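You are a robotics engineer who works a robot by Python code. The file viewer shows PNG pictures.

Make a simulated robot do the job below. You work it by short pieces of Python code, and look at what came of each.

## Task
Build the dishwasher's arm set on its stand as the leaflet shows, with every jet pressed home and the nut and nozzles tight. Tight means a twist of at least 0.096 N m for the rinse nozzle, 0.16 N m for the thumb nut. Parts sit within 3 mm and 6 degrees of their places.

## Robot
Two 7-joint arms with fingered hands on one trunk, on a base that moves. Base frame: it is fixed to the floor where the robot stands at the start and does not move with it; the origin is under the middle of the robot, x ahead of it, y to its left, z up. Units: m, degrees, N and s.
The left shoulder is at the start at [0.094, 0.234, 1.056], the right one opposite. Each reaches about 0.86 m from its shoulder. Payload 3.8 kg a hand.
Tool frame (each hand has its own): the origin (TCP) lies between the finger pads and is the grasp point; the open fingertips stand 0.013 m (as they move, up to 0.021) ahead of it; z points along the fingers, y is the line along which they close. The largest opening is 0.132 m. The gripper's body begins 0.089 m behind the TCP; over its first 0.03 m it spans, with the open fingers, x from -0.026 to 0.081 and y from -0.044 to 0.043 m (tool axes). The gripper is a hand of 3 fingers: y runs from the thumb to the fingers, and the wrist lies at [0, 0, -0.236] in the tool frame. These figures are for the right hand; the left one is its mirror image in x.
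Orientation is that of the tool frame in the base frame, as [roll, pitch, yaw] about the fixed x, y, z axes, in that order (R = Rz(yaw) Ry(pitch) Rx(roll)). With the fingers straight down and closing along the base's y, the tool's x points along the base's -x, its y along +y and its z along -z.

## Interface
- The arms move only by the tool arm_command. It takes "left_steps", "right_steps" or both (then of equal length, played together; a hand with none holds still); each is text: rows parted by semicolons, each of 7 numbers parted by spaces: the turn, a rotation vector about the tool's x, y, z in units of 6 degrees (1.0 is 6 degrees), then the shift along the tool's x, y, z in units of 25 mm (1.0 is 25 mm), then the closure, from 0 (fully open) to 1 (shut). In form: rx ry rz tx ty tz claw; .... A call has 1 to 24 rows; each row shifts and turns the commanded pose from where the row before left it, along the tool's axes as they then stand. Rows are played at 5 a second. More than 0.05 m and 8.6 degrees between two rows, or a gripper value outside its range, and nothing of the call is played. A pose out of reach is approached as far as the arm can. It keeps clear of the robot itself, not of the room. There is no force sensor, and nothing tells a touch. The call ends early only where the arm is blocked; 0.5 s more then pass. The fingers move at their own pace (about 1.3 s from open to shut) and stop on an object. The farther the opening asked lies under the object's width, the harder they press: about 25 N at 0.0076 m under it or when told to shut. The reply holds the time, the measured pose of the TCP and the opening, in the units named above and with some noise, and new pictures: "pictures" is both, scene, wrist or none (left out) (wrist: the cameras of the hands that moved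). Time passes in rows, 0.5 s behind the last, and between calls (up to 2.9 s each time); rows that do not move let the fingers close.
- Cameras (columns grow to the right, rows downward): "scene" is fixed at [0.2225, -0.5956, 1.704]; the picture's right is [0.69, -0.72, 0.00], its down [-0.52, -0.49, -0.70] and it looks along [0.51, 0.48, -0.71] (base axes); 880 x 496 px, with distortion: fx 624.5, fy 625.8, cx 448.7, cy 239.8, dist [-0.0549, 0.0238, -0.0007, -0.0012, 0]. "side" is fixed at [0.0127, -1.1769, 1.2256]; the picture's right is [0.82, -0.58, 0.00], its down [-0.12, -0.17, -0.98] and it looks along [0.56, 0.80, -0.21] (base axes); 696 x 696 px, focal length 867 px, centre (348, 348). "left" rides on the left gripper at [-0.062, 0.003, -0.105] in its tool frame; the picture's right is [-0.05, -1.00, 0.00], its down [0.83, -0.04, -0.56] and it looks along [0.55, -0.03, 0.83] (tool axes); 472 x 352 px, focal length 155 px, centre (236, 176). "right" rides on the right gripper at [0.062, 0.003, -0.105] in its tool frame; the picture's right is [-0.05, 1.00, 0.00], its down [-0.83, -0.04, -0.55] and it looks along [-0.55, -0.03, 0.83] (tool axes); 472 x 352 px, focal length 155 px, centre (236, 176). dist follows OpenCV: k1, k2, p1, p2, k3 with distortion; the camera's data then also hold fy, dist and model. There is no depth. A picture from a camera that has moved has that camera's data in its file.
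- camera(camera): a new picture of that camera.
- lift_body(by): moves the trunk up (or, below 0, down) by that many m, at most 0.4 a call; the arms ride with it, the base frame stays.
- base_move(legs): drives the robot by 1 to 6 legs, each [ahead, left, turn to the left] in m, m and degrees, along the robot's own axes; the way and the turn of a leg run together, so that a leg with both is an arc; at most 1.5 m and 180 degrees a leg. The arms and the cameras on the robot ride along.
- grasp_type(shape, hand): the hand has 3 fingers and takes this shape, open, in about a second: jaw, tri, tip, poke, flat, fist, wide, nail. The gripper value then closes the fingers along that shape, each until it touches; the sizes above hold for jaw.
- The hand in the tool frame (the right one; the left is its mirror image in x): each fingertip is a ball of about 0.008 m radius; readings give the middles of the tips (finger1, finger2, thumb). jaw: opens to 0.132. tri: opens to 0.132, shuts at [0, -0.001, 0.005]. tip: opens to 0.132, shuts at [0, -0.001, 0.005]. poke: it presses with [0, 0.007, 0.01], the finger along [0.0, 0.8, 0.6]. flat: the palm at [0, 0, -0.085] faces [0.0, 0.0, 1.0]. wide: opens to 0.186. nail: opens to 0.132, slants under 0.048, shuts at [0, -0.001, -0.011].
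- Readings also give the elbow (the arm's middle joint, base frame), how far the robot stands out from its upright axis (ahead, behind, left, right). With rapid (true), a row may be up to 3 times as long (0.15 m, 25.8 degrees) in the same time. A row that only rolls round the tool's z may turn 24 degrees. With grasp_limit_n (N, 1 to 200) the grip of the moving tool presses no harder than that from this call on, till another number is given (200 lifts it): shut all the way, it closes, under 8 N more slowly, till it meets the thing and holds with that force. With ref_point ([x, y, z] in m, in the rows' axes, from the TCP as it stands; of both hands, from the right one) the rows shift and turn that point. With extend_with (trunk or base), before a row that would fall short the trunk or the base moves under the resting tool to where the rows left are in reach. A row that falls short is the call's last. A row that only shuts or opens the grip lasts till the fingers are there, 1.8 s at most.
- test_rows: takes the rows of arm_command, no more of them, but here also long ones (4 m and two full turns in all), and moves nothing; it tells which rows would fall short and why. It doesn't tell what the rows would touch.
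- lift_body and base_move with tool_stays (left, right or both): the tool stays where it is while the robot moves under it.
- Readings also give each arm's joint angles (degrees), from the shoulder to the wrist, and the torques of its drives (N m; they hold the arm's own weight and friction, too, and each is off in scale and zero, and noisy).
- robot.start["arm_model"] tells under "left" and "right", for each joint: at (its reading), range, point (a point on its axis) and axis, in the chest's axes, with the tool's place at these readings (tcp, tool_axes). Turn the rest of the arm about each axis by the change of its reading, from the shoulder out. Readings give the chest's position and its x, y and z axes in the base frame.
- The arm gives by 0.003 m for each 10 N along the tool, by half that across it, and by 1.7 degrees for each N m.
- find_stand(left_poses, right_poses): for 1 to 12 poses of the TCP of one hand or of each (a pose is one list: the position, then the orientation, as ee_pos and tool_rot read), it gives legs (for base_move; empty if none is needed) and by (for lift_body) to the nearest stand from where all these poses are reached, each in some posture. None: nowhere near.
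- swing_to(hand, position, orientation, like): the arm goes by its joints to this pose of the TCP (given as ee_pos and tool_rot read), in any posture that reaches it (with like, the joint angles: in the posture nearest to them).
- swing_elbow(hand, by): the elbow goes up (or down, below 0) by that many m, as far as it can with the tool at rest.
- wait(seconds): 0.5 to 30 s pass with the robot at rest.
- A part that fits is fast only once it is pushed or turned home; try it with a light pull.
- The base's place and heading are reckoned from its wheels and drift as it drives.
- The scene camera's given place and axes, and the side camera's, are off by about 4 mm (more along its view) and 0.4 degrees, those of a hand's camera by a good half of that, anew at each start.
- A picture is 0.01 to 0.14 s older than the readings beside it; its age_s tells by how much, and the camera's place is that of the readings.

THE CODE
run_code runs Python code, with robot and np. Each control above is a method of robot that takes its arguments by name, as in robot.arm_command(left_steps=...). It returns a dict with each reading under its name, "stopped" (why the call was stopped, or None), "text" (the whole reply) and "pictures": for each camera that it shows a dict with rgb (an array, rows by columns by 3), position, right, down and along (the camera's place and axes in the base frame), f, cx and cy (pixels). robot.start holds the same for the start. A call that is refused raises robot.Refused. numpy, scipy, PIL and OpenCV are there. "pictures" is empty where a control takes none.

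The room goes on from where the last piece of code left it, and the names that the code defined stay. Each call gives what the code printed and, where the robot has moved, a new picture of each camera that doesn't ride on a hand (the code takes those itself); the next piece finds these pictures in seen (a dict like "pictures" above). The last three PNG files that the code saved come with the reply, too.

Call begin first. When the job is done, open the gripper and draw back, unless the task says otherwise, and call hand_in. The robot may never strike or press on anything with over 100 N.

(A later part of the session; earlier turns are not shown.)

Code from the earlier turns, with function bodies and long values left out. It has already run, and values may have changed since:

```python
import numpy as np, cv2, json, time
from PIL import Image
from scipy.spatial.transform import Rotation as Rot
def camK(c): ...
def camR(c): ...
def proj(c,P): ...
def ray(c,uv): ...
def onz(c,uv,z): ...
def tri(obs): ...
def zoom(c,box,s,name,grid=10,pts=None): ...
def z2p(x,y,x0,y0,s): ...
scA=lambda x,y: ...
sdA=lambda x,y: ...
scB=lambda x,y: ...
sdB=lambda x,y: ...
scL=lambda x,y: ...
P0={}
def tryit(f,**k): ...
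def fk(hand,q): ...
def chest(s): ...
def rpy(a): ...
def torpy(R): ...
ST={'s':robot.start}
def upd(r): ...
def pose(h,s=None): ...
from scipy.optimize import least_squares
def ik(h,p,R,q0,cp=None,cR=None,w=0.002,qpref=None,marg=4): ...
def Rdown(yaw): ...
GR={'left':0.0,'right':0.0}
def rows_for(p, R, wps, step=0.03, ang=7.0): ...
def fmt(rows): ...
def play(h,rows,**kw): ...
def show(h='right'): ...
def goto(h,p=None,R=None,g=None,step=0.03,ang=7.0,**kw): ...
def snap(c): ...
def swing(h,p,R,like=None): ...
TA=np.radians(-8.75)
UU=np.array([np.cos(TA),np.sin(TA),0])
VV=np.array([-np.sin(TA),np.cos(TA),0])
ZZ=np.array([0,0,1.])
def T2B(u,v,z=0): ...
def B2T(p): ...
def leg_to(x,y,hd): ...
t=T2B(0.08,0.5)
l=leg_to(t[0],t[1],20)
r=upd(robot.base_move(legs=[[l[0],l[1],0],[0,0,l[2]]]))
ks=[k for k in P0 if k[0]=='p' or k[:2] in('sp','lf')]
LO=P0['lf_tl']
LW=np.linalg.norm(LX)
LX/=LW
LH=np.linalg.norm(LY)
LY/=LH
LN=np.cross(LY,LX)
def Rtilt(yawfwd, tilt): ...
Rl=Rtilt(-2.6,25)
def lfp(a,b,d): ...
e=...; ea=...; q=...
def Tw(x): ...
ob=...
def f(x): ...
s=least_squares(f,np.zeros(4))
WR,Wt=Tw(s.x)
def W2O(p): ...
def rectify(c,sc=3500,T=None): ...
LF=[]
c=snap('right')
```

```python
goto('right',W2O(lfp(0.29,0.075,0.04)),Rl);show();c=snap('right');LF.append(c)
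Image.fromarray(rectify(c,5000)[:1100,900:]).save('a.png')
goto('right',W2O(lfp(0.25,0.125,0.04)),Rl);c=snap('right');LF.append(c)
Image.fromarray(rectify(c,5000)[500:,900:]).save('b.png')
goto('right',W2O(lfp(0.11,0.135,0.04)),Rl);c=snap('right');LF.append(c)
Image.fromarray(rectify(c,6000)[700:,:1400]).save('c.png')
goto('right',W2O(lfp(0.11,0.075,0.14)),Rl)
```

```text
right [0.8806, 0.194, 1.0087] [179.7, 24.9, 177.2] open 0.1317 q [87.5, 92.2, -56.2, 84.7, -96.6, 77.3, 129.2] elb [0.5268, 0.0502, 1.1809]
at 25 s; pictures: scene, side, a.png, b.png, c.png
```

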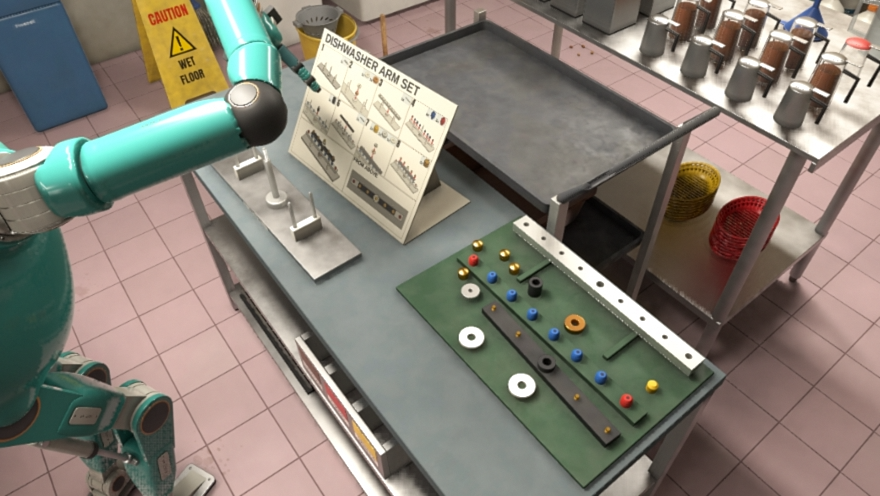

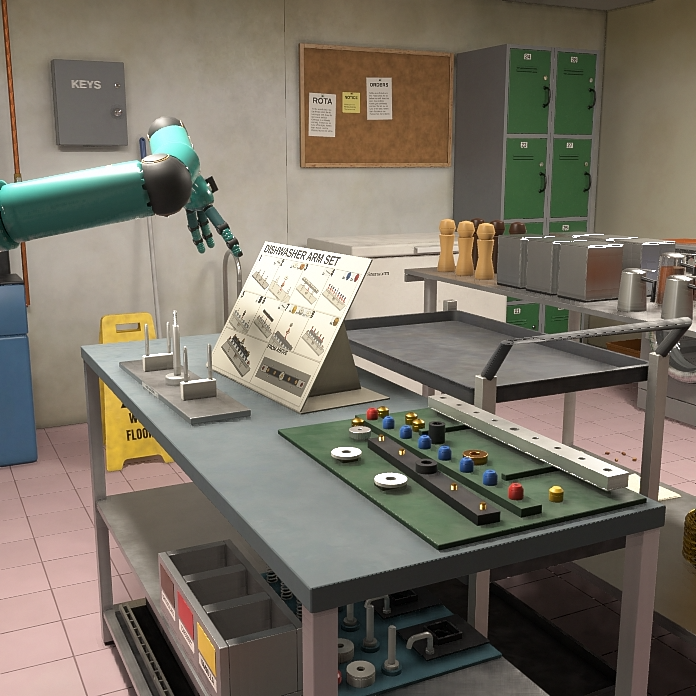

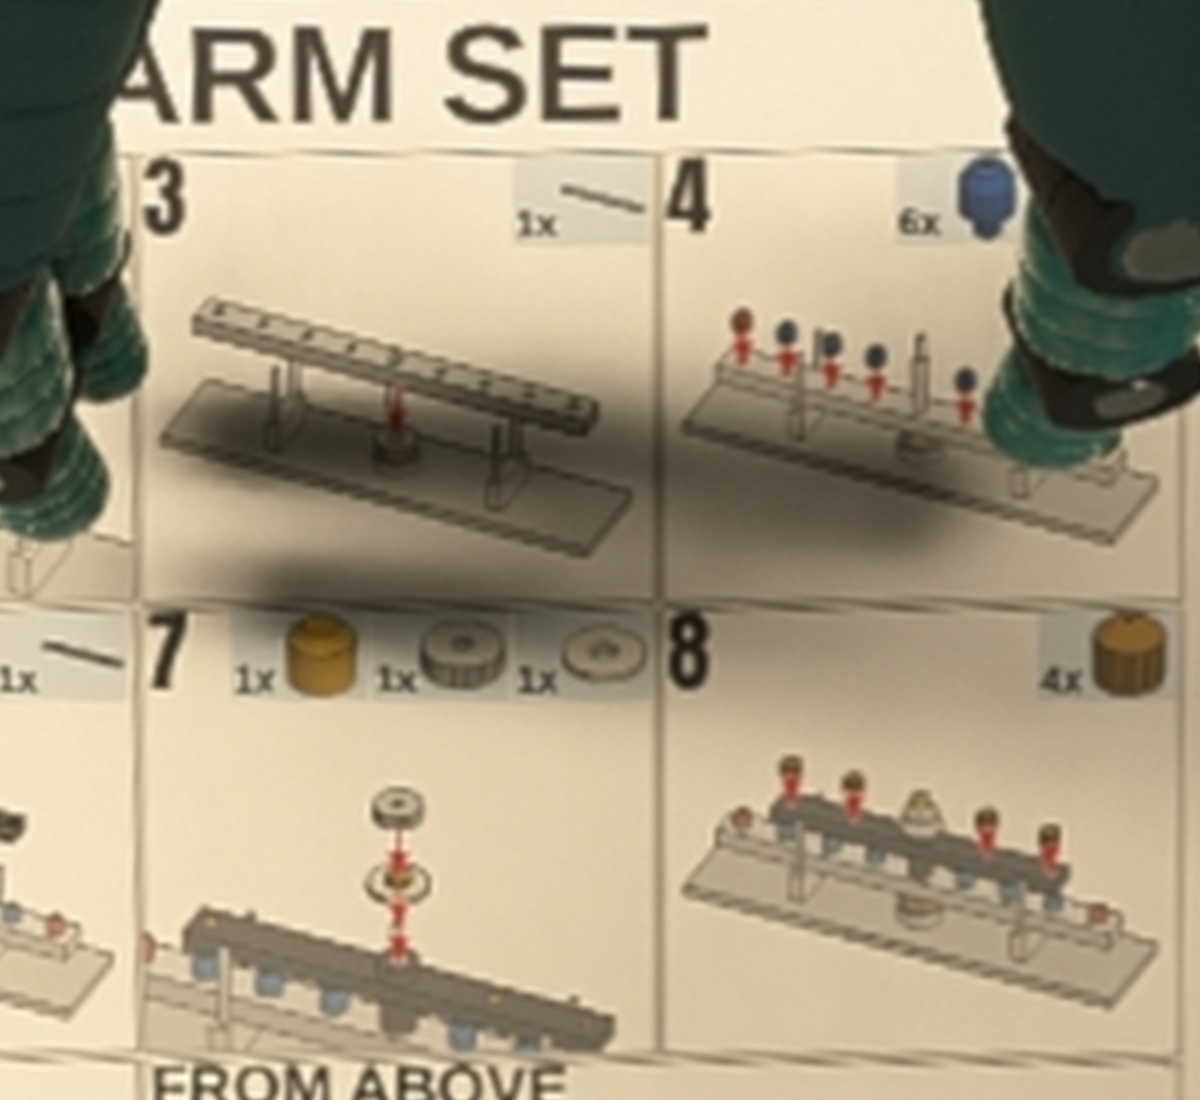

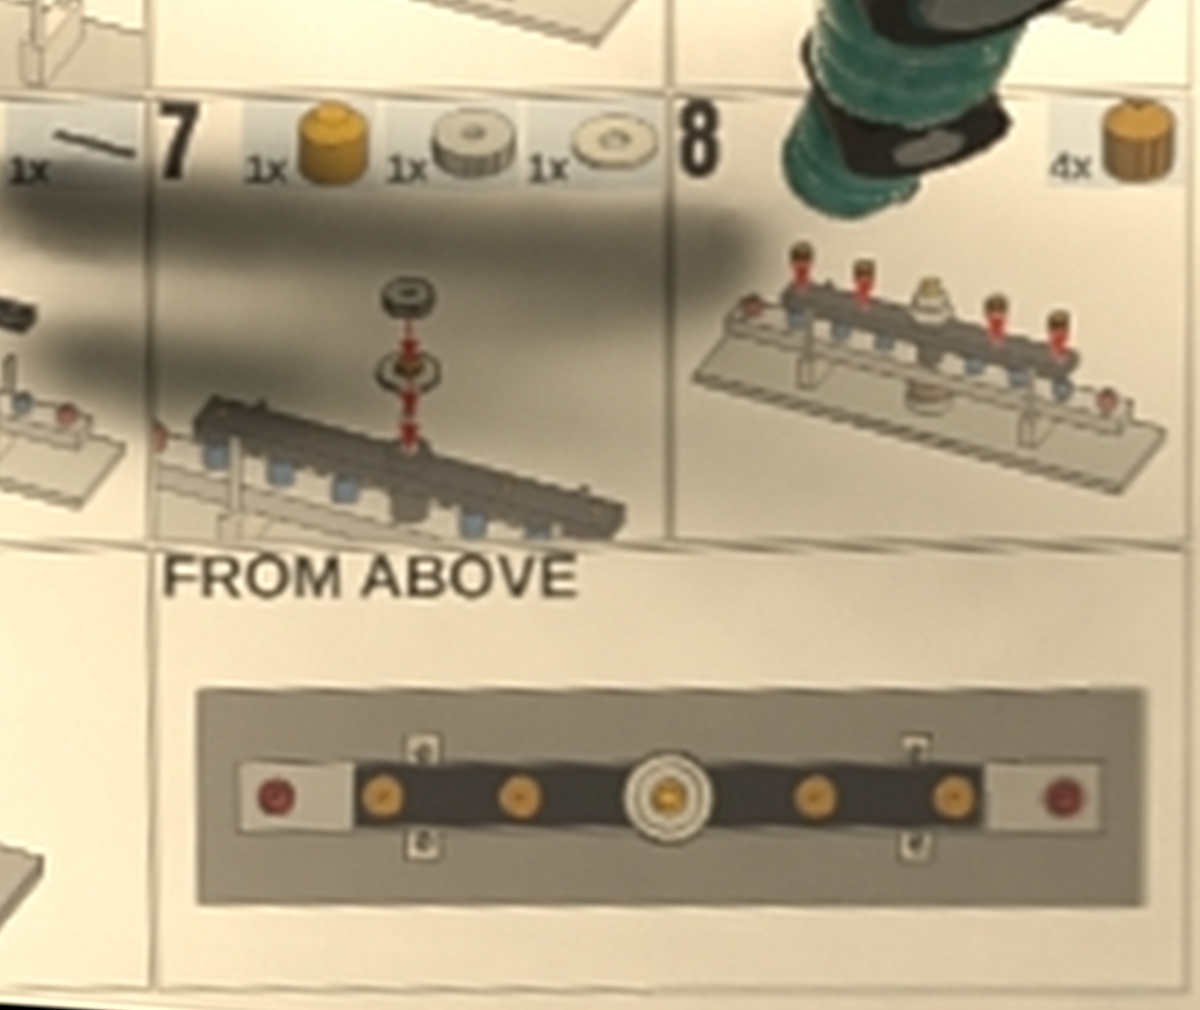

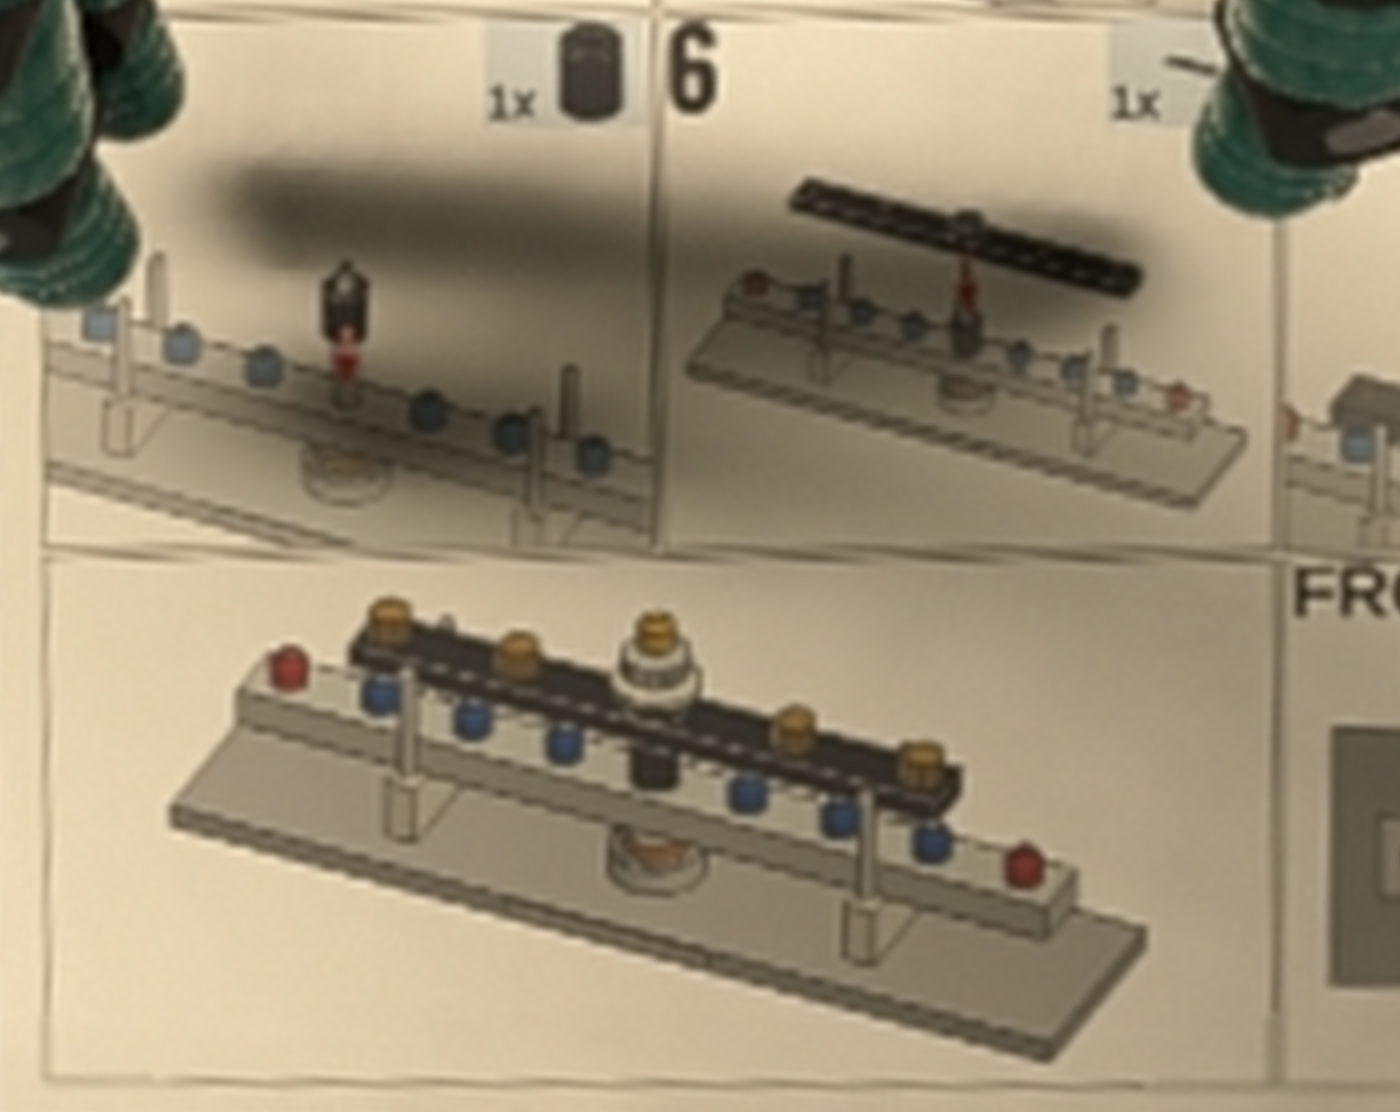

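```python
goto('right',(0.70,0.30,1.03),Rdown(180));show()
def grip(h,g,**kw):
    r=upd(robot.arm_command(**{h+'_steps':'0 0 0 0 0 0 %.4f'%g},**kw));GR[h]=g;return r
FT={};ims=[]
for sh in('jaw','tri','tip','nail'):
    r=upd(robot.grasp_type(shape=sh,hand='right'));FT[sh]=[];row=[]
    for g in(0,0.3,0.5,0.6,0.7,0.8,0.9,1.0):
        r=grip('right',g);FT[sh].append((g,r['right_opening'],r['right_fingertips']));print(sh,g,r['right_opening'],r['right_fingertips'])
        if g in(0.6,0.8): row.append(snap('right')['rgb'][80:330,110:370])
    ims.append(np.vstack(row))
Image.fromarray(np.hstack(ims)).resize((1820,875),Image.LANCZOS).save('a.png')
upd(robot.grasp_type(shape='jaw',hand='right'));GR['right']=0
```

```text
right [0.6993, 0.3012, 1.0287] [179.7, -0.2, 179.8] open 0.1317 q [92.7, 89.5, -51.5, 104.8, -75.8, 102.5, 151.0] elb [0.5341, 0.0624, 1.1925]
jaw 0 0.1317 [[0.0119, 0.074, 0.005], [-0.0114, 0.0749, 0.0046], [0.0008, -0.0756, 0.0044]]
jaw 0.3 0.0905 [[0.0116, 0.0533, 0.0057], [-0.0116, 0.0531, 0.0059], [0.0012, -0.0542, 0.0032]]
jaw 0.5 0.0616 [[0.0124, 0.0388, 0.005], [-0.0118, 0.0388, 0.0048], [0.0, -0.0401, 0.0039]]
jaw 0.6 0.0523 [[0.0121, 0.034, 0.0052], [-0.0122, 0.0342, 0.0054], [0.0, -0.0337, 0.0042]]
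jaw 0.7 0.0394 [[0.012, 0.0277, 0.005], [-0.0118, 0.0279, 0.0045], [-0.0006, -0.0289, 0.004]]
jaw 0.8 0.0259 [[0.0122, 0.0206, 0.0052], [-0.0121, 0.0195, 0.005], [-0.0003, -0.0211, 0.0039]]
jaw 0.9 0.0118 [[0.0124, 0.0137, 0.0052], [-0.0116, 0.0138, 0.0045], [-0.0004, -0.0137, 0.0041]]
jaw 1.0 0.0 [[0.012, 0.0037, 0.0049], [-0.012, 0.0033, 0.0052], [0.0007, -0.0055, 0.003]]
tri 0 0.1312 [[0.0117, 0.0743, 0.005], [-0.0126, 0.0742, 0.0053], [-0.0008, -0.0753, 0.0037]]
tri 0.3 0.0883 [[0.0132, 0.0514, 0.0048], [-0.0121, 0.0521, 0.0047], [0.0001, -0.0543, 0.0044]]
tri 0.5 0.0686 [[0.0122, 0.041, 0.0048], [-0.0115, 0.0406, 0.0051], [-0.0003, -0.045, 0.0036]]
tri 0.6 0.0458 [[0.0123, 0.0298, 0.004], [-0.0118, 0.0293, 0.0056], [-0.0004, -0.0301, 0.0032]]
tri 0.7 0.0393 [[0.0129, 0.028, 0.0054], [-0.0118, 0.0281, 0.0048], [0.0002, -0.0287, 0.0041]]
tri 0.8 0.0258 [[0.0115, 0.0179, 0.0036], [-0.0122, 0.0177, 0.0041], [0.0, -0.0192, 0.0033]]
tri 0.9 0.0113 [[0.0124, 0.0092, 0.0035], [-0.0113, 0.0084, 0.0026], [-0.0001, -0.0092, 0.0005]]
tri 1.0 0.0 [[0.0133, 0.0019, 0.0038], [-0.0117, 0.0024, 0.0042], [0.0, -0.0033, 0.0024]]
tip 0 0.1317 [[0.0123, 0.0733, 0.0055], [-0.0123, 0.073, 0.0049], [-0.0005, -0.075, 0.004]]
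tip 0.3 0.0916 [[0.0126, 0.0547, 0.0061], [-0.0122, 0.0539, 0.006], [-0.0005, -0.0546, 0.0039]]
tip 0.5 0.0593 [[0.0127, 0.038, 0.0051], [-0.0116, 0.0378, 0.0046], [0.0003, -0.0389, 0.0037]]
tip 0.6 0.0522 [[0.0119, 0.0346, 0.0043], [-0.0119, 0.034, 0.0046], [0.0005, -0.0348, 0.0044]]
tip 0.7 0.0394 [[0.0123, 0.028, 0.0056], [-0.0118, 0.0273, 0.0053], [-0.0003, -0.0287, 0.0041]]
tip 0.8 0.0269 [[0.0121, 0.0205, 0.0046], [-0.0126, 0.0204, 0.0044], [0.0002, -0.0197, 0.0028]]
tip 0.9 0.0118 [[0.0126, 0.0131, 0.0046], [-0.0117, 0.0129, 0.0048], [-0.0002, -0.0145, 0.0038]]
tip 1.0 0.0001 [[0.012, 0.0018, 0.0034], [-0.0119, 0.0015, 0.0034], [0.0, -0.0029, 0.0017]]
nail 0 0.1319 [[0.0118, 0.0737, 0.0049], [-0.0122, 0.0743, 0.0046], [-0.0001, -0.0746, 0.0046]]
nail 0.3 0.0897 [[0.0115, 0.0529, 0.0056], [-0.0118, 0.0528, 0.0057], [0.0004, -0.0544, 0.0039]]
nail 0.5 0.0671 [[0.0123, 0.041, 0.0016], [-0.0125, 0.0408, 0.0023], [0.0002, -0.0418, 0.0013]]
nail 0.6 0.0526 [[0.0124, 0.0338, -0.0076], [-0.0126, 0.0343, -0.0071], [0.0001, -0.0347, -0.0085]]
nail 0.7 0.0404 [[0.0114, 0.0283, -0.0113], [-0.0119, 0.0288, -0.0115], [0.0006, -0.0304, -0.0119]]
nail 0.8 0.0265 [[0.0117, 0.02, -0.0112], [-0.012, 0.0198, -0.0108], [-0.0002, -0.0219, -0.011]]
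nail 0.9 0.013 [[0.0123, 0.0133, -0.0109], [-0.012, 0.014, -0.0107], [0.0001, -0.016, -0.0126]]
nail 1.0 0.0002 [[0.0116, 0.0024, -0.0119], [-0.0119, 0.0028, -0.011], [0.0001, -0.0047, -0.0142]]
at 65 s; pictures: scene, side, a.png
```

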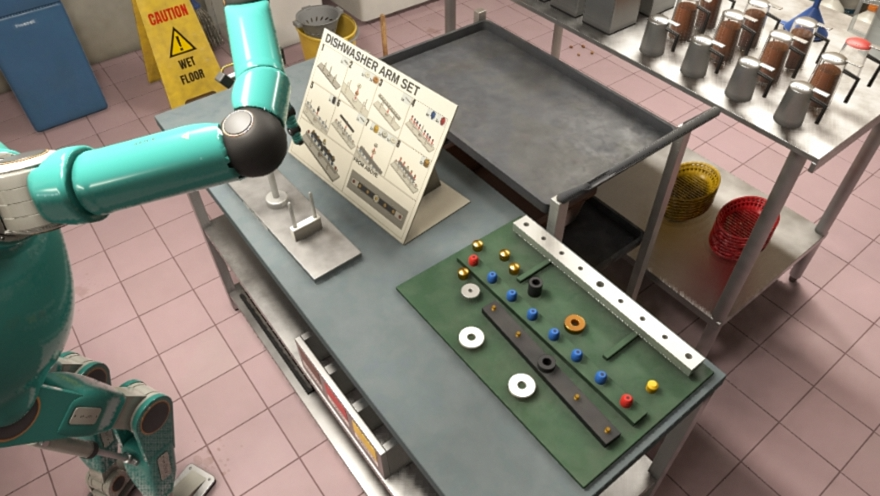

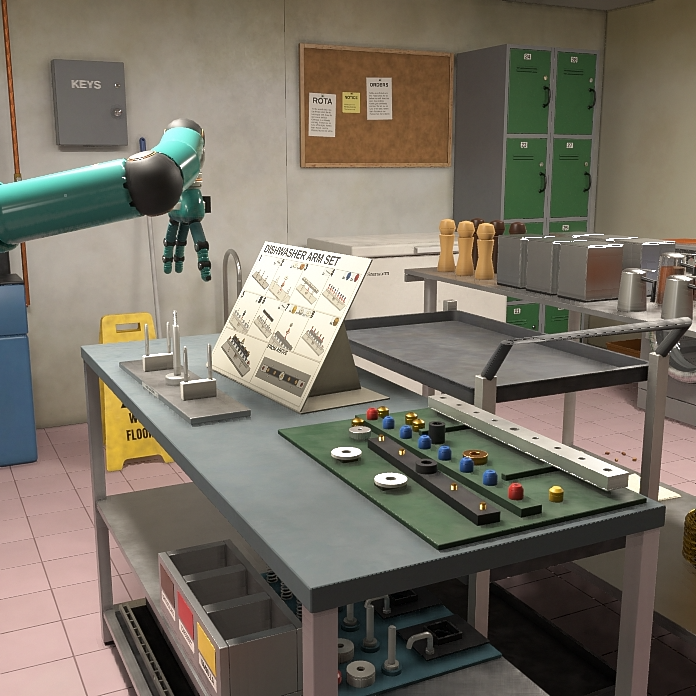

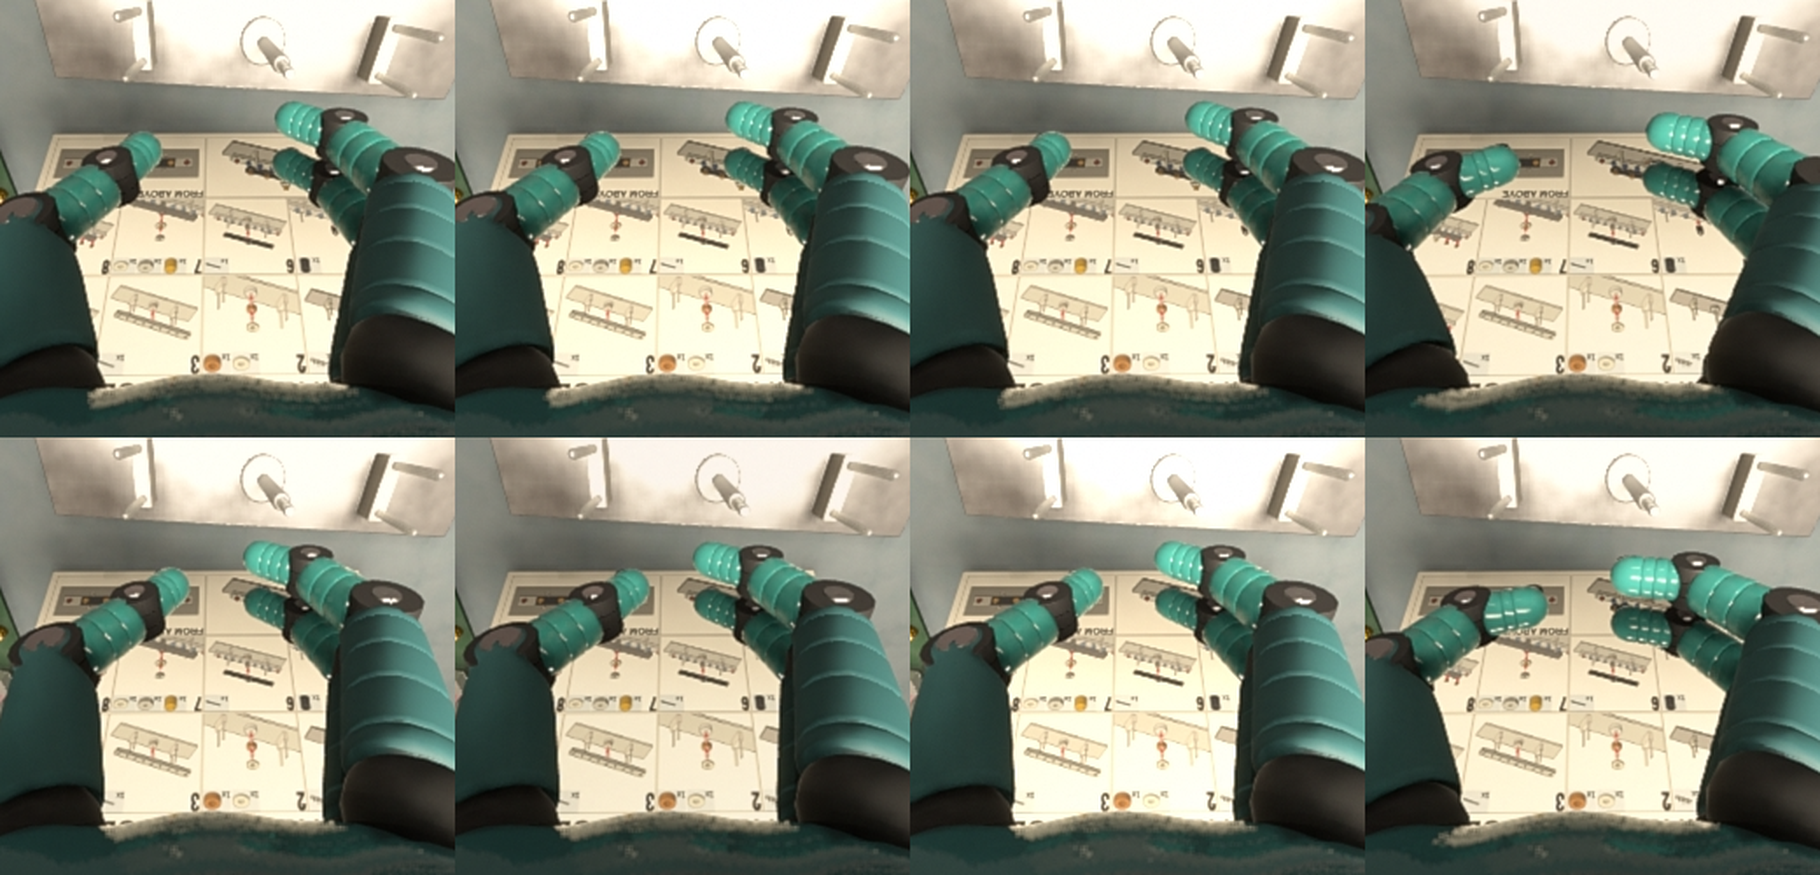

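```python
def shot(h='right',n=1):
    cs=[snap(h) for i in range(n)];c=dict(cs[-1])
    if n>1: c['rgb']=np.mean([x['rgb'] for x in cs],0).round().astype('u1')
    c['tp'],c['tR']=pose(h);c['q']=ST['s'][h+'_joint angles'];c['open']=ST['s'][h+'_opening'];c['tips']=ST['s'][h+'_fingertips']
    return c
def yaw_of(R): return np.degrees(np.arctan2(R[1,0],R[0,0]))
CAL=[]
t0=time.time()
seq=[((0.72,0.35,0.99),180),((0.75,0.22,0.98),200),((0.72,0.48,0.98),200),((0.70,0.42,0.99),245),((0.72,0.25,0.98),270),((0.68,0.35,0.99),315),((0.66,0.25,0.98),350),((0.68,0.46,0.98),380),((0.70,0.35,1.04),410),((0.70,0.27,0.98),450),((0.72,0.42,0.99),480)]
for p,y in seq:
    goto('right',p,Rdown(y),0);show();CAL.append(shot())
print(time.time()-t0)
Image.fromarray(np.vstack([np.hstack([CAL[min(i*4+j,10)]['rgb'] for j in range(4)]) for i in range(3)])).save('a.png')
```

```text
right [0.7201, 0.3502, 0.9914] [-179.8, 0.1, 179.9] open 0.1319 q [96.5, 81.2, -57.7, 101.4, -80.3, 99.6, 154.6] elb [0.5654, 0.0988, 1.1729]
right [0.749, 0.2193, 0.9778] [179.7, 0.0, -160.1] open 0.1319 q [86.2, 95.5, -55.7, 94.9, -78.8, 94.7, 112.9] elb [0.5121, 0.0401, 1.1853]
right [0.7207, 0.4799, 0.9801] [-179.8, 0.1, -159.7] open 0.1319 q [102.3, 60.0, -60.0, 91.4, -85.9, 101.6, 144.5] elb [0.6115, 0.2065, 1.1561]
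right [0.6993, 0.4199, 0.9899] [-179.9, 0.1, -115.1] open 0.1319 q [97.7, 70.8, -55.2, 102.2, -82.7, 102.4, 100.2] elb [0.5956, 0.1473, 1.158]
right [0.7194, 0.2518, 0.9812] [179.7, -0.1, -89.9] open 0.1319 q [82.8, 94.4, -50.7, 102.6, -78.5, 95.8, 51.2] elb [0.5121, 0.0399, 1.1845]
right [0.6808, 0.35, 0.9883] [-179.9, -0.2, -45.1] open 0.1319 q [90.6, 83.4, -50.8, 110.8, -79.4, 100.2, 26.0] elb [0.5589, 0.0817, 1.1677]
right [0.66, 0.2478, 0.98] [-179.7, -0.2, -9.9] open 0.1319 q [77.9, 104.0, -47.0, 117.0, -73.7, 90.4, -23.1] elb [0.4723, 0.0136, 1.2064]
right [0.6795, 0.4623, 0.9807] [179.8, 0.2, 19.6] open 0.1319 q [99.7, 64.7, -57.1, 102.7, -83.5, 102.1, -28.2] elb [0.6096, 0.1816, 1.1515]
right [0.7007, 0.3493, 1.0387] [-179.6, 0.2, 50.2] open 0.1319 q [98.5, 81.9, -53.2, 102.4, -76.4, 105.4, -73.4] elb [0.5608, 0.0986, 1.1911]
right [0.7014, 0.2686, 0.9803] [179.4, 0.1, 90.0] open 0.1319 q [83.6, 95.0, -51.0, 108.2, -78.2, 94.5, -123.6] elb [0.5103, 0.0378, 1.1875]
right [0.7181, 0.4217, 0.9907] [-179.7, -0.1, 120.2] open 0.1319 q [96.1, 68.0, -54.2, 96.5, -84.9, 103.6, -139.0] elb [0.5995, 0.16, 1.1524]
24.768317699432373
at 84 s; pictures: scene, side, a.png
```

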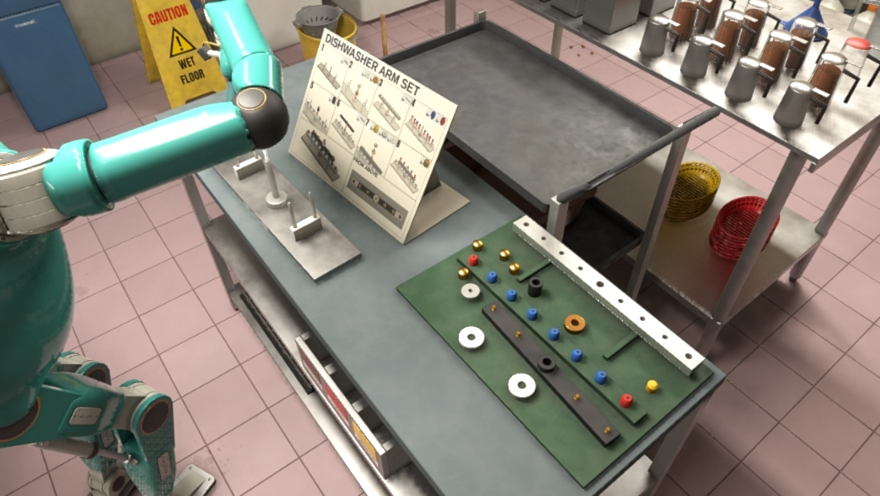

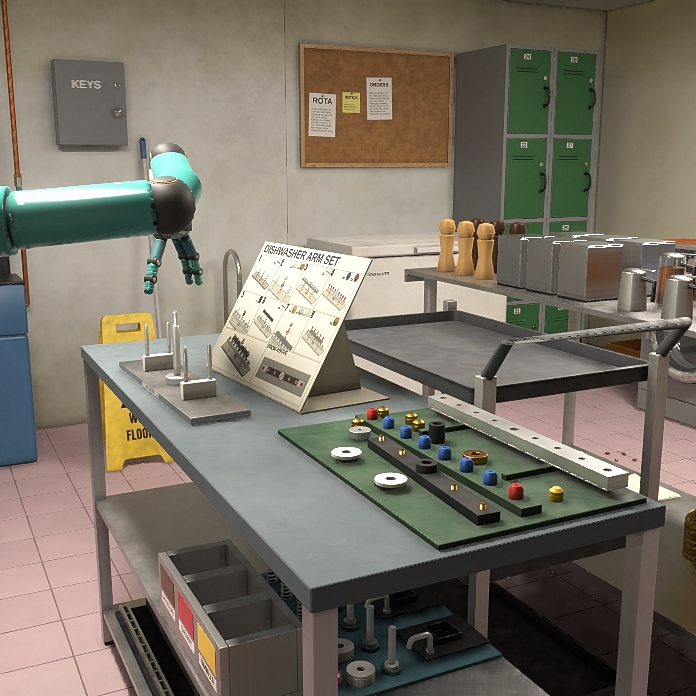

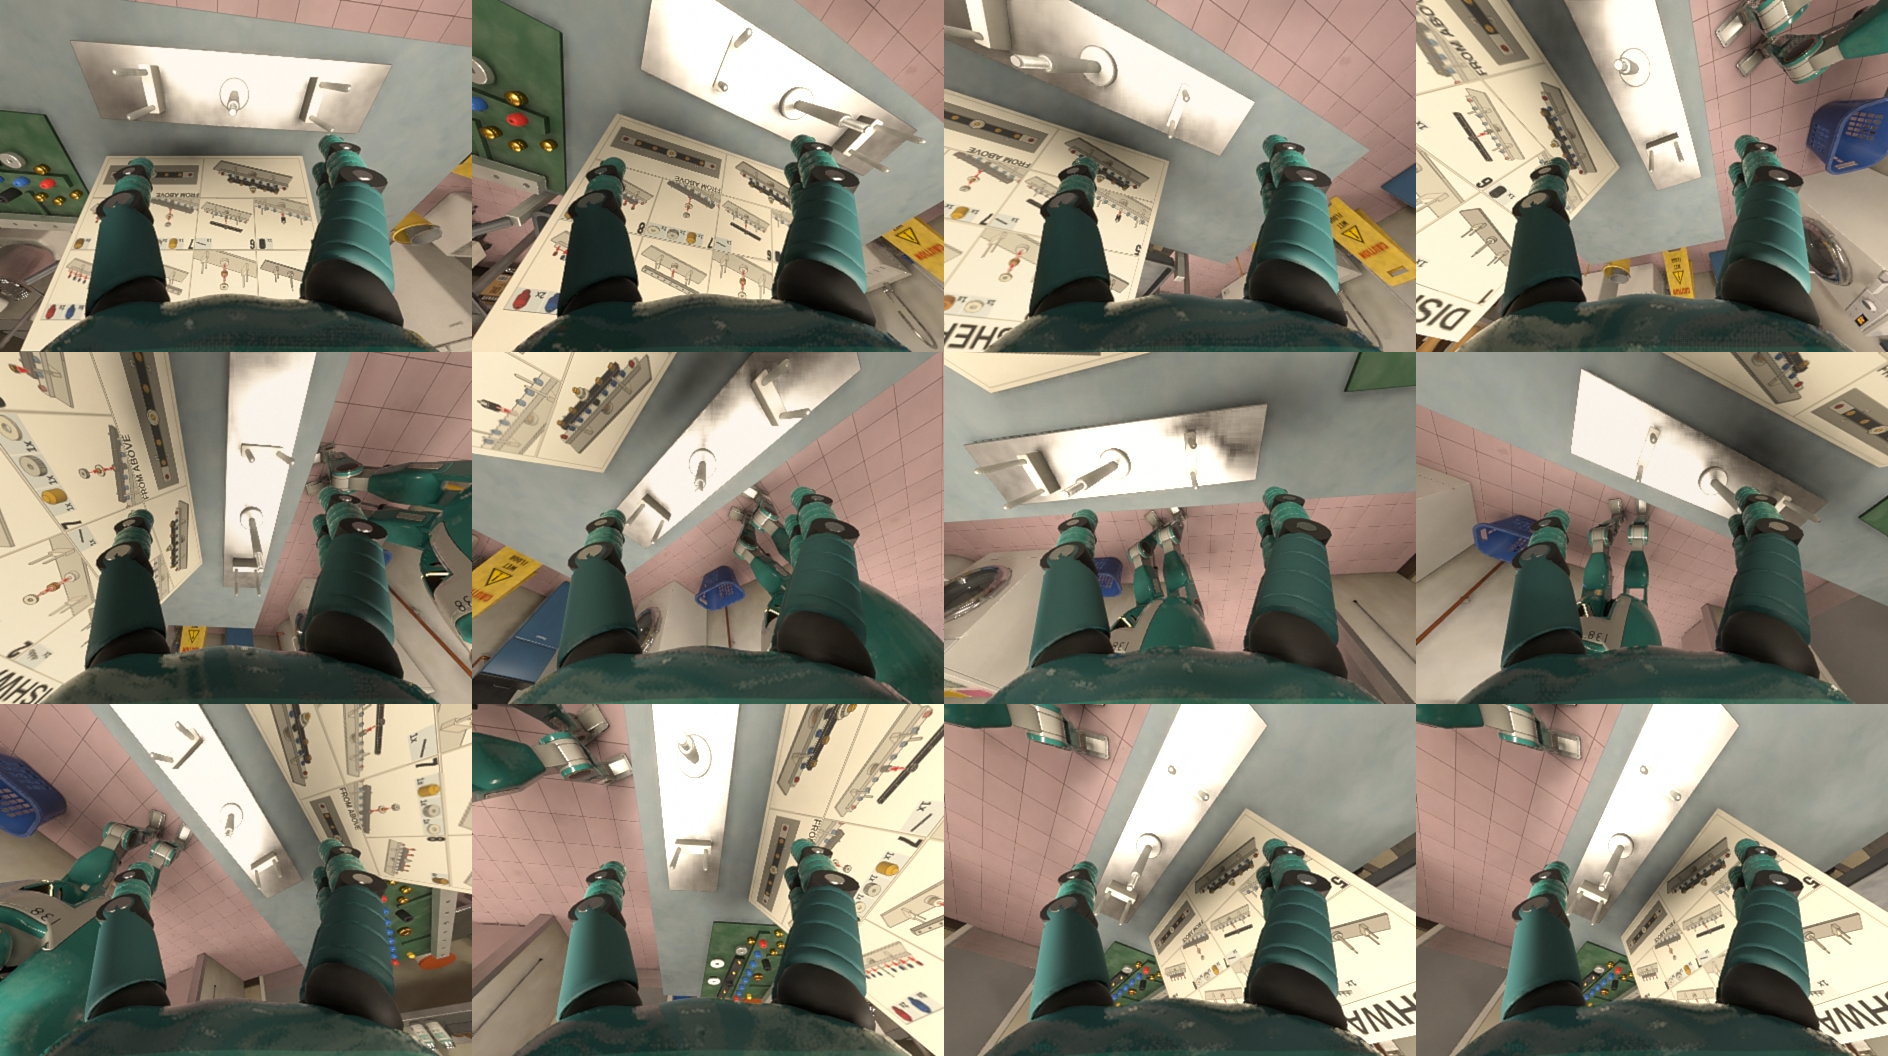

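```python
from scipy.ndimage import map_coordinates, gaussian_filter
MR=Rot.from_matrix([c['tR'].T@camR(c).T for c in CAL]).mean().as_matrix()  # cam axes in tool (columns)
Mp=np.mean([c['tR'].T@(c['position']-c['tp']) for c in CAL],0);print(MR,Mp,np.std([c['tR'].T@(c['position']-c['tp']) for c in CAL],0))
HM=np.zeros((352,472),'u1')
cv2.fillPoly(HM,[np.array([(122,152),(158,152),(160,220),(176,290),(295,290),(304,220),(308,160),(316,130),(350,130),(396,172),(402,290),(412,325),(440,352),(45,352),(78,312),(86,200),(106,165)])],1)
HM=cv2.dilate(HM,np.ones((7,7),'u1'))
def gray(c): return c['rgb'].astype('f4')@np.array([.3,.59,.11],'f4')
def pj(C,P):  # C=(pos,R,f,cx,cy)
    X=(np.asarray(P)-C[0])@C[1].T;return np.stack([X[...,0]/X[...,2]*C[2]+C[3],X[...,1]/X[...,2]*C[2]+C[4]],-1),X[...,2]
def camC(c,he=np.zeros(9),d=np.zeros(6)):
    R=camR(c);p=np.array(c['position'])+R.T@(he[:3]+d[:3])
    R=Rot.from_rotvec(he[3:6]+d[3:]).as_matrix()@R
    return p,R,c['f']+he[6],c['cx']-.5+he[7],c['cy']-.5+he[8]
def rect2(c,C,O,X,Y,sc=1200):
    a,b=np.meshgrid(np.arange(int(LW*sc))/sc,np.arange(int(LH*sc))/sc)
    uv,z=pj(C,O+a[...,None]*X+b[...,None]*Y);uv=uv.astype('f4')
    g=cv2.remap(gray(c),uv[...,0],uv[...,1],cv2.INTER_CUBIC)
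    m=cv2.remap((1-HM).astype('u1'),uv[...,0],uv[...,1],cv2.INTER_NEAREST)&(z>0.03)
    return g,m,uv
ALL=CAL+LF
LOo,LXo,LYo=W2O(LO),WR@LX,WR@LY
def patches(Cs,O,X,Y,rad=8):
    Rs=[rect2(c,C,O,X,Y) for c,C in zip(ALL,Cs)]
    Rs=[(np.log(np.maximum(g,10)),m,uv) for g,m,uv in Rs]
    Rs=[(gaussian_filter(g,1.0)-gaussian_filter(g,5),m,uv) for g,m,uv in Rs]
    obs=[];pts=[];h=13
    for ri in(12,13,14,11):
        g,m,uv=Rs[ri];er=cv2.erode(m.astype('u1'),np.ones((2*h+9,2*h+9),'u1'),borderValue=0)
        for x,y in cv2.goodFeaturesToTrack(g,60,0.05,20,mask=er,blockSize=11).reshape(-1,2).astype(int):
            if any(np.hypot(x-a,y-b)<18 for a,b in pts): continue
            T=g[y-h:y+h+1,x-h:x+h+1];o=[]
            for i,(g2,m2,uv2) in enumerate(Rs):
                H=h+rad
                if y<H or x<H or y+H>=g2.shape[0] or x+H>=g2.shape[1] or not m2[y-H:y+H+1,x-H:x+H+1].all(): continue
                N=cv2.matchTemplate(g2[y-H:y+H+1,x-H:x+H+1],T,cv2.TM_CCOEFF_NORMED);j,k=np.unravel_index(N.argmax(),N.shape)
                if N.max()<0.8 or min(j,k)<1 or max(j,k)>2*rad-1: continue
                n=N[j-1:j+2,k-1:k+2];Hs=np.array([[n[1,0]+n[1,2]-2*n[1,1],(n[2,2]+n[0,0]-n[0,2]-n[2,0])/4],[0,n[0,1]+n[2,1]-2*n[1,1]]]);Hs[1,0]=Hs[0,1]
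                dd=-np.linalg.solve(Hs,[(n[1,2]-n[1,0])/2,(n[2,1]-n[0,1])/2])
                if abs(dd).max()>1: continue
                o.append((i,pj(Cs[i],O+(x+k-rad+dd[0])/1200*X+(y+j-rad+dd[1])/1200*Y)[0]))
            if len(o)>=3: obs+=[(len(pts),i,u) for i,u in o];pts.append((x,y))
    return np.array(pts)/1200,obs
pts,obs=patches([camC(c) for c in ALL],LOo,LXo,LYo);print(len(pts),len(obs),np.bincount([o[1] for o in obs]))
def ba(pts,obs,sp=0.0003,sr=0.001,intr=1):
    pi=np.array([o[0] for o in obs]);ci=np.array([o[1] for o in obs]);U=np.array([o[2] for o in obs]);n=len(ALL)
    def un(x): 
        Rr=Rot.from_rotvec(x[9]*LXo+x[10]*LYo).as_matrix();return x[:9],LOo+x[11]*np.cross(LYo,LXo),Rr@LXo,Rr@LYo,x[12:12+6*n].reshape(n,6),x[12+6*n:].reshape(-1,2)
    def f(x):
        he,O,X,Y,d,ab=un(x);Pw=O+ab[:,:1]*X+ab[:,1:]*Y;r=np.zeros_like(U)
        for i in range(n):
            k=ci==i;r[k]=pj(camC(ALL[i],he,d[i]),Pw[pi[k]])[0]-U[k]
        return np.r_[r.ravel()/0.2,(d[:,:3]/sp).ravel(),(d[:,3:]/sr).ravel(),he[6:]/intr,he[:3]/0.003,he[3:6]/0.006]
    s=least_squares(f,np.r_[np.zeros(12+6*n),pts.ravel()],loss='soft_l1',x_scale='jac',max_nfev=25)
    cov=np.linalg.inv(s.jac.T@s.jac)
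    return un(s.x),s.fun[:2*len(obs)]*0.2,np.sqrt(np.diag(cov))[:9]
t0=time.time();(he,O,X,Y,d,ab),res,sd=ba(pts,obs);print(time.time()-t0,he,sd,res.std());print((d*1000).round(2))
```

```text
[[-0.0521 -0.8305 -0.5546]
 [ 0.9986 -0.0429 -0.0295]
 [ 0.0007 -0.5554  0.8316]] [ 0.0622  0.0036 -0.1048] [0.0008 0.0017 0.0008]
60 406 [36 33 22 17 24 12  0  7 30 12 34 55 35 43 46]
6.396942138671875 [ 0.0012 -0.0004  0.003  -0.0018 -0.0014 -0.0004  0.0424 -0.1737  0.1374] [0.0003 0.0006 0.0007 0.0008 0.0011 0.0011 0.1702 0.156  0.1829] 0.057962286354910734
[[-0.34  0.01 -0.29 -0.4  -0.62  0.16]
 [-0.74  0.9  -0.09  2.29  1.16 -0.52]
 [-0.15  0.4  -0.3   1.13  0.46  0.33]
 [-0.36 -0.31  0.14 -1.4   2.23 -0.35]
 [-0.45  0.04  0.7   0.4  -0.56 -1.03]
 [-0.02 -0.16  0.35 -0.4   0.24  0.24]
 [ 0.    0.    0.   -0.    0.   -0.  ]
 [-0.14 -0.07 -0.32  0.09  0.62  1.14]
 [ 0.92  0.05  0.36 -0.72  0.25 -3.26]
 [-0.11 -0.01 -0.21  0.67  0.07  0.92]
 [ 0.25  0.69  0.04  0.43 -0.56  0.39]
 [-0.54 -0.07 -0.06 -0.38 -0.24  0.11]
 [-1.22  0.29  0.19  0.37 -0.09 -0.14]
 [-0.17 -0.27 -0.32 -0.16  0.46 -1.3 ]
 [-0.45 -0.19 -0.19 -0.36  0.37  1.33]]
at 84 s; pictures: none, as the robot has not moved
```

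```python
for c in CAL:
    print(round(yaw_of(c['tR'])),((c['position']-c['tp']-c['tR']@np.array([0.062,0.003,-0.105]))*1000).round(1),(Rot.from_matrix(camR(c).T@(c['tR']@MR).T).as_rotvec()*1000).round(1))
r=robot.camera(camera='right');print(r.keys(),r['pictures']['right']['position'],CAL[-1]['position'])
r=upd(robot.wait(seconds=0.5));show()
def st(): 
    s=ST['s'];print(s['time_s'],s['right_ee_pos'],s['right_tool_rot'],s['chest position'],s['right_joint angles'])
goto('right',(0.70,0.36,1.0),Rdown(90));st();print(snap('right')['position'])
for i in range(3): upd(robot.wait(seconds=0.5));st();print(snap('right')['position'])
for i in range(2): grip('right',0);st()
```

```text
180 [-0.   1.5 -0.6] [ 0.7 -1.1 -0.8]
-160 [-1.5  1.6 -0.9] [-1.5 -1.2  2.1]
-160 [-1.5  2.6 -1.1] [-0.2  3.5 -0.2]
-115 [-2.1  1.7  0.2] [ 2.3 -2.1 -0.3]
-90 [-1.1 -0.5 -0. ] [1.1 1.4 0.7]
-45 [-1.4  0.1  1.7] [-0.2  0.3 -1.1]
-10 [-0.2  2.8 -0.1] [-1.8 -0.7 -0.1]
20 [ 0.5  0.1 -0.4] [ 0.8  0.7 -0.3]
50 [-1.4  1.   0.4] [1.5 0.9 1.6]
90 [-0.5  0.  -0.4] [ 1.7  1.2 -0.6]
120 [-0.7  1.8 -1.2] [ 0.3 -1.3 -1.1]
dict_keys(['stopped', 'text', 'taken', 'pictures']) [0.6894 0.4787 1.0946] [0.6894 0.4787 1.0946]
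right [0.718, 0.4213, 0.9906] [-179.8, -0.2, 120.2] open 0.1319 q [96.0, 68.1, -54.2, 96.6, -84.9, 103.5, -138.9] elb [0.5984, 0.1572, 1.1532]
85.4 [0.7, 0.3589, 0.9987] [-180.0, 0.1, 89.8] [0.1768, 0.4822, 1.116] [96.1, 81.2, -54.7, 105.3, -79.0, 101.3, -111.0]
[0.7026 0.4234 1.1037]
85.9 [0.7002, 0.3592, 0.9985] [-180.0, 0.2, 89.9] [0.1769, 0.4823, 1.1159] [96.2, 81.1, -54.7, 105.2, -79.0, 101.4, -111.1]
[0.7028 0.4239 1.1034]
86.4 [0.7002, 0.3594, 0.9985] [-180.0, 0.2, 89.9] [0.1769, 0.4824, 1.1159] [96.2, 81.1, -54.7, 105.2, -79.0, 101.4, -111.1]
[0.7024 0.4236 1.1035]
86.9 [0.7002, 0.3594, 0.9985] [-180.0, 0.2, 89.9] [0.1769, 0.4824, 1.1159] [96.2, 81.1, -54.7, 105.2, -79.0, 101.4, -111.1]
[0.7023 0.4236 1.1034]
87.2 [0.7002, 0.3594, 0.9985] [-180.0, 0.2, 89.9] [0.1769, 0.4824, 1.1159] [96.2, 81.1, -54.7, 105.2, -79.0, 101.4, -111.1]
87.5 [0.7002, 0.3594, 0.9985] [-180.0, 0.2, 89.9] [0.1769, 0.4824, 1.1159] [96.2, 81.1, -54.7, 105.2, -79.0, 101.4, -111.1]
at 88 s; pictures: scene, side
```

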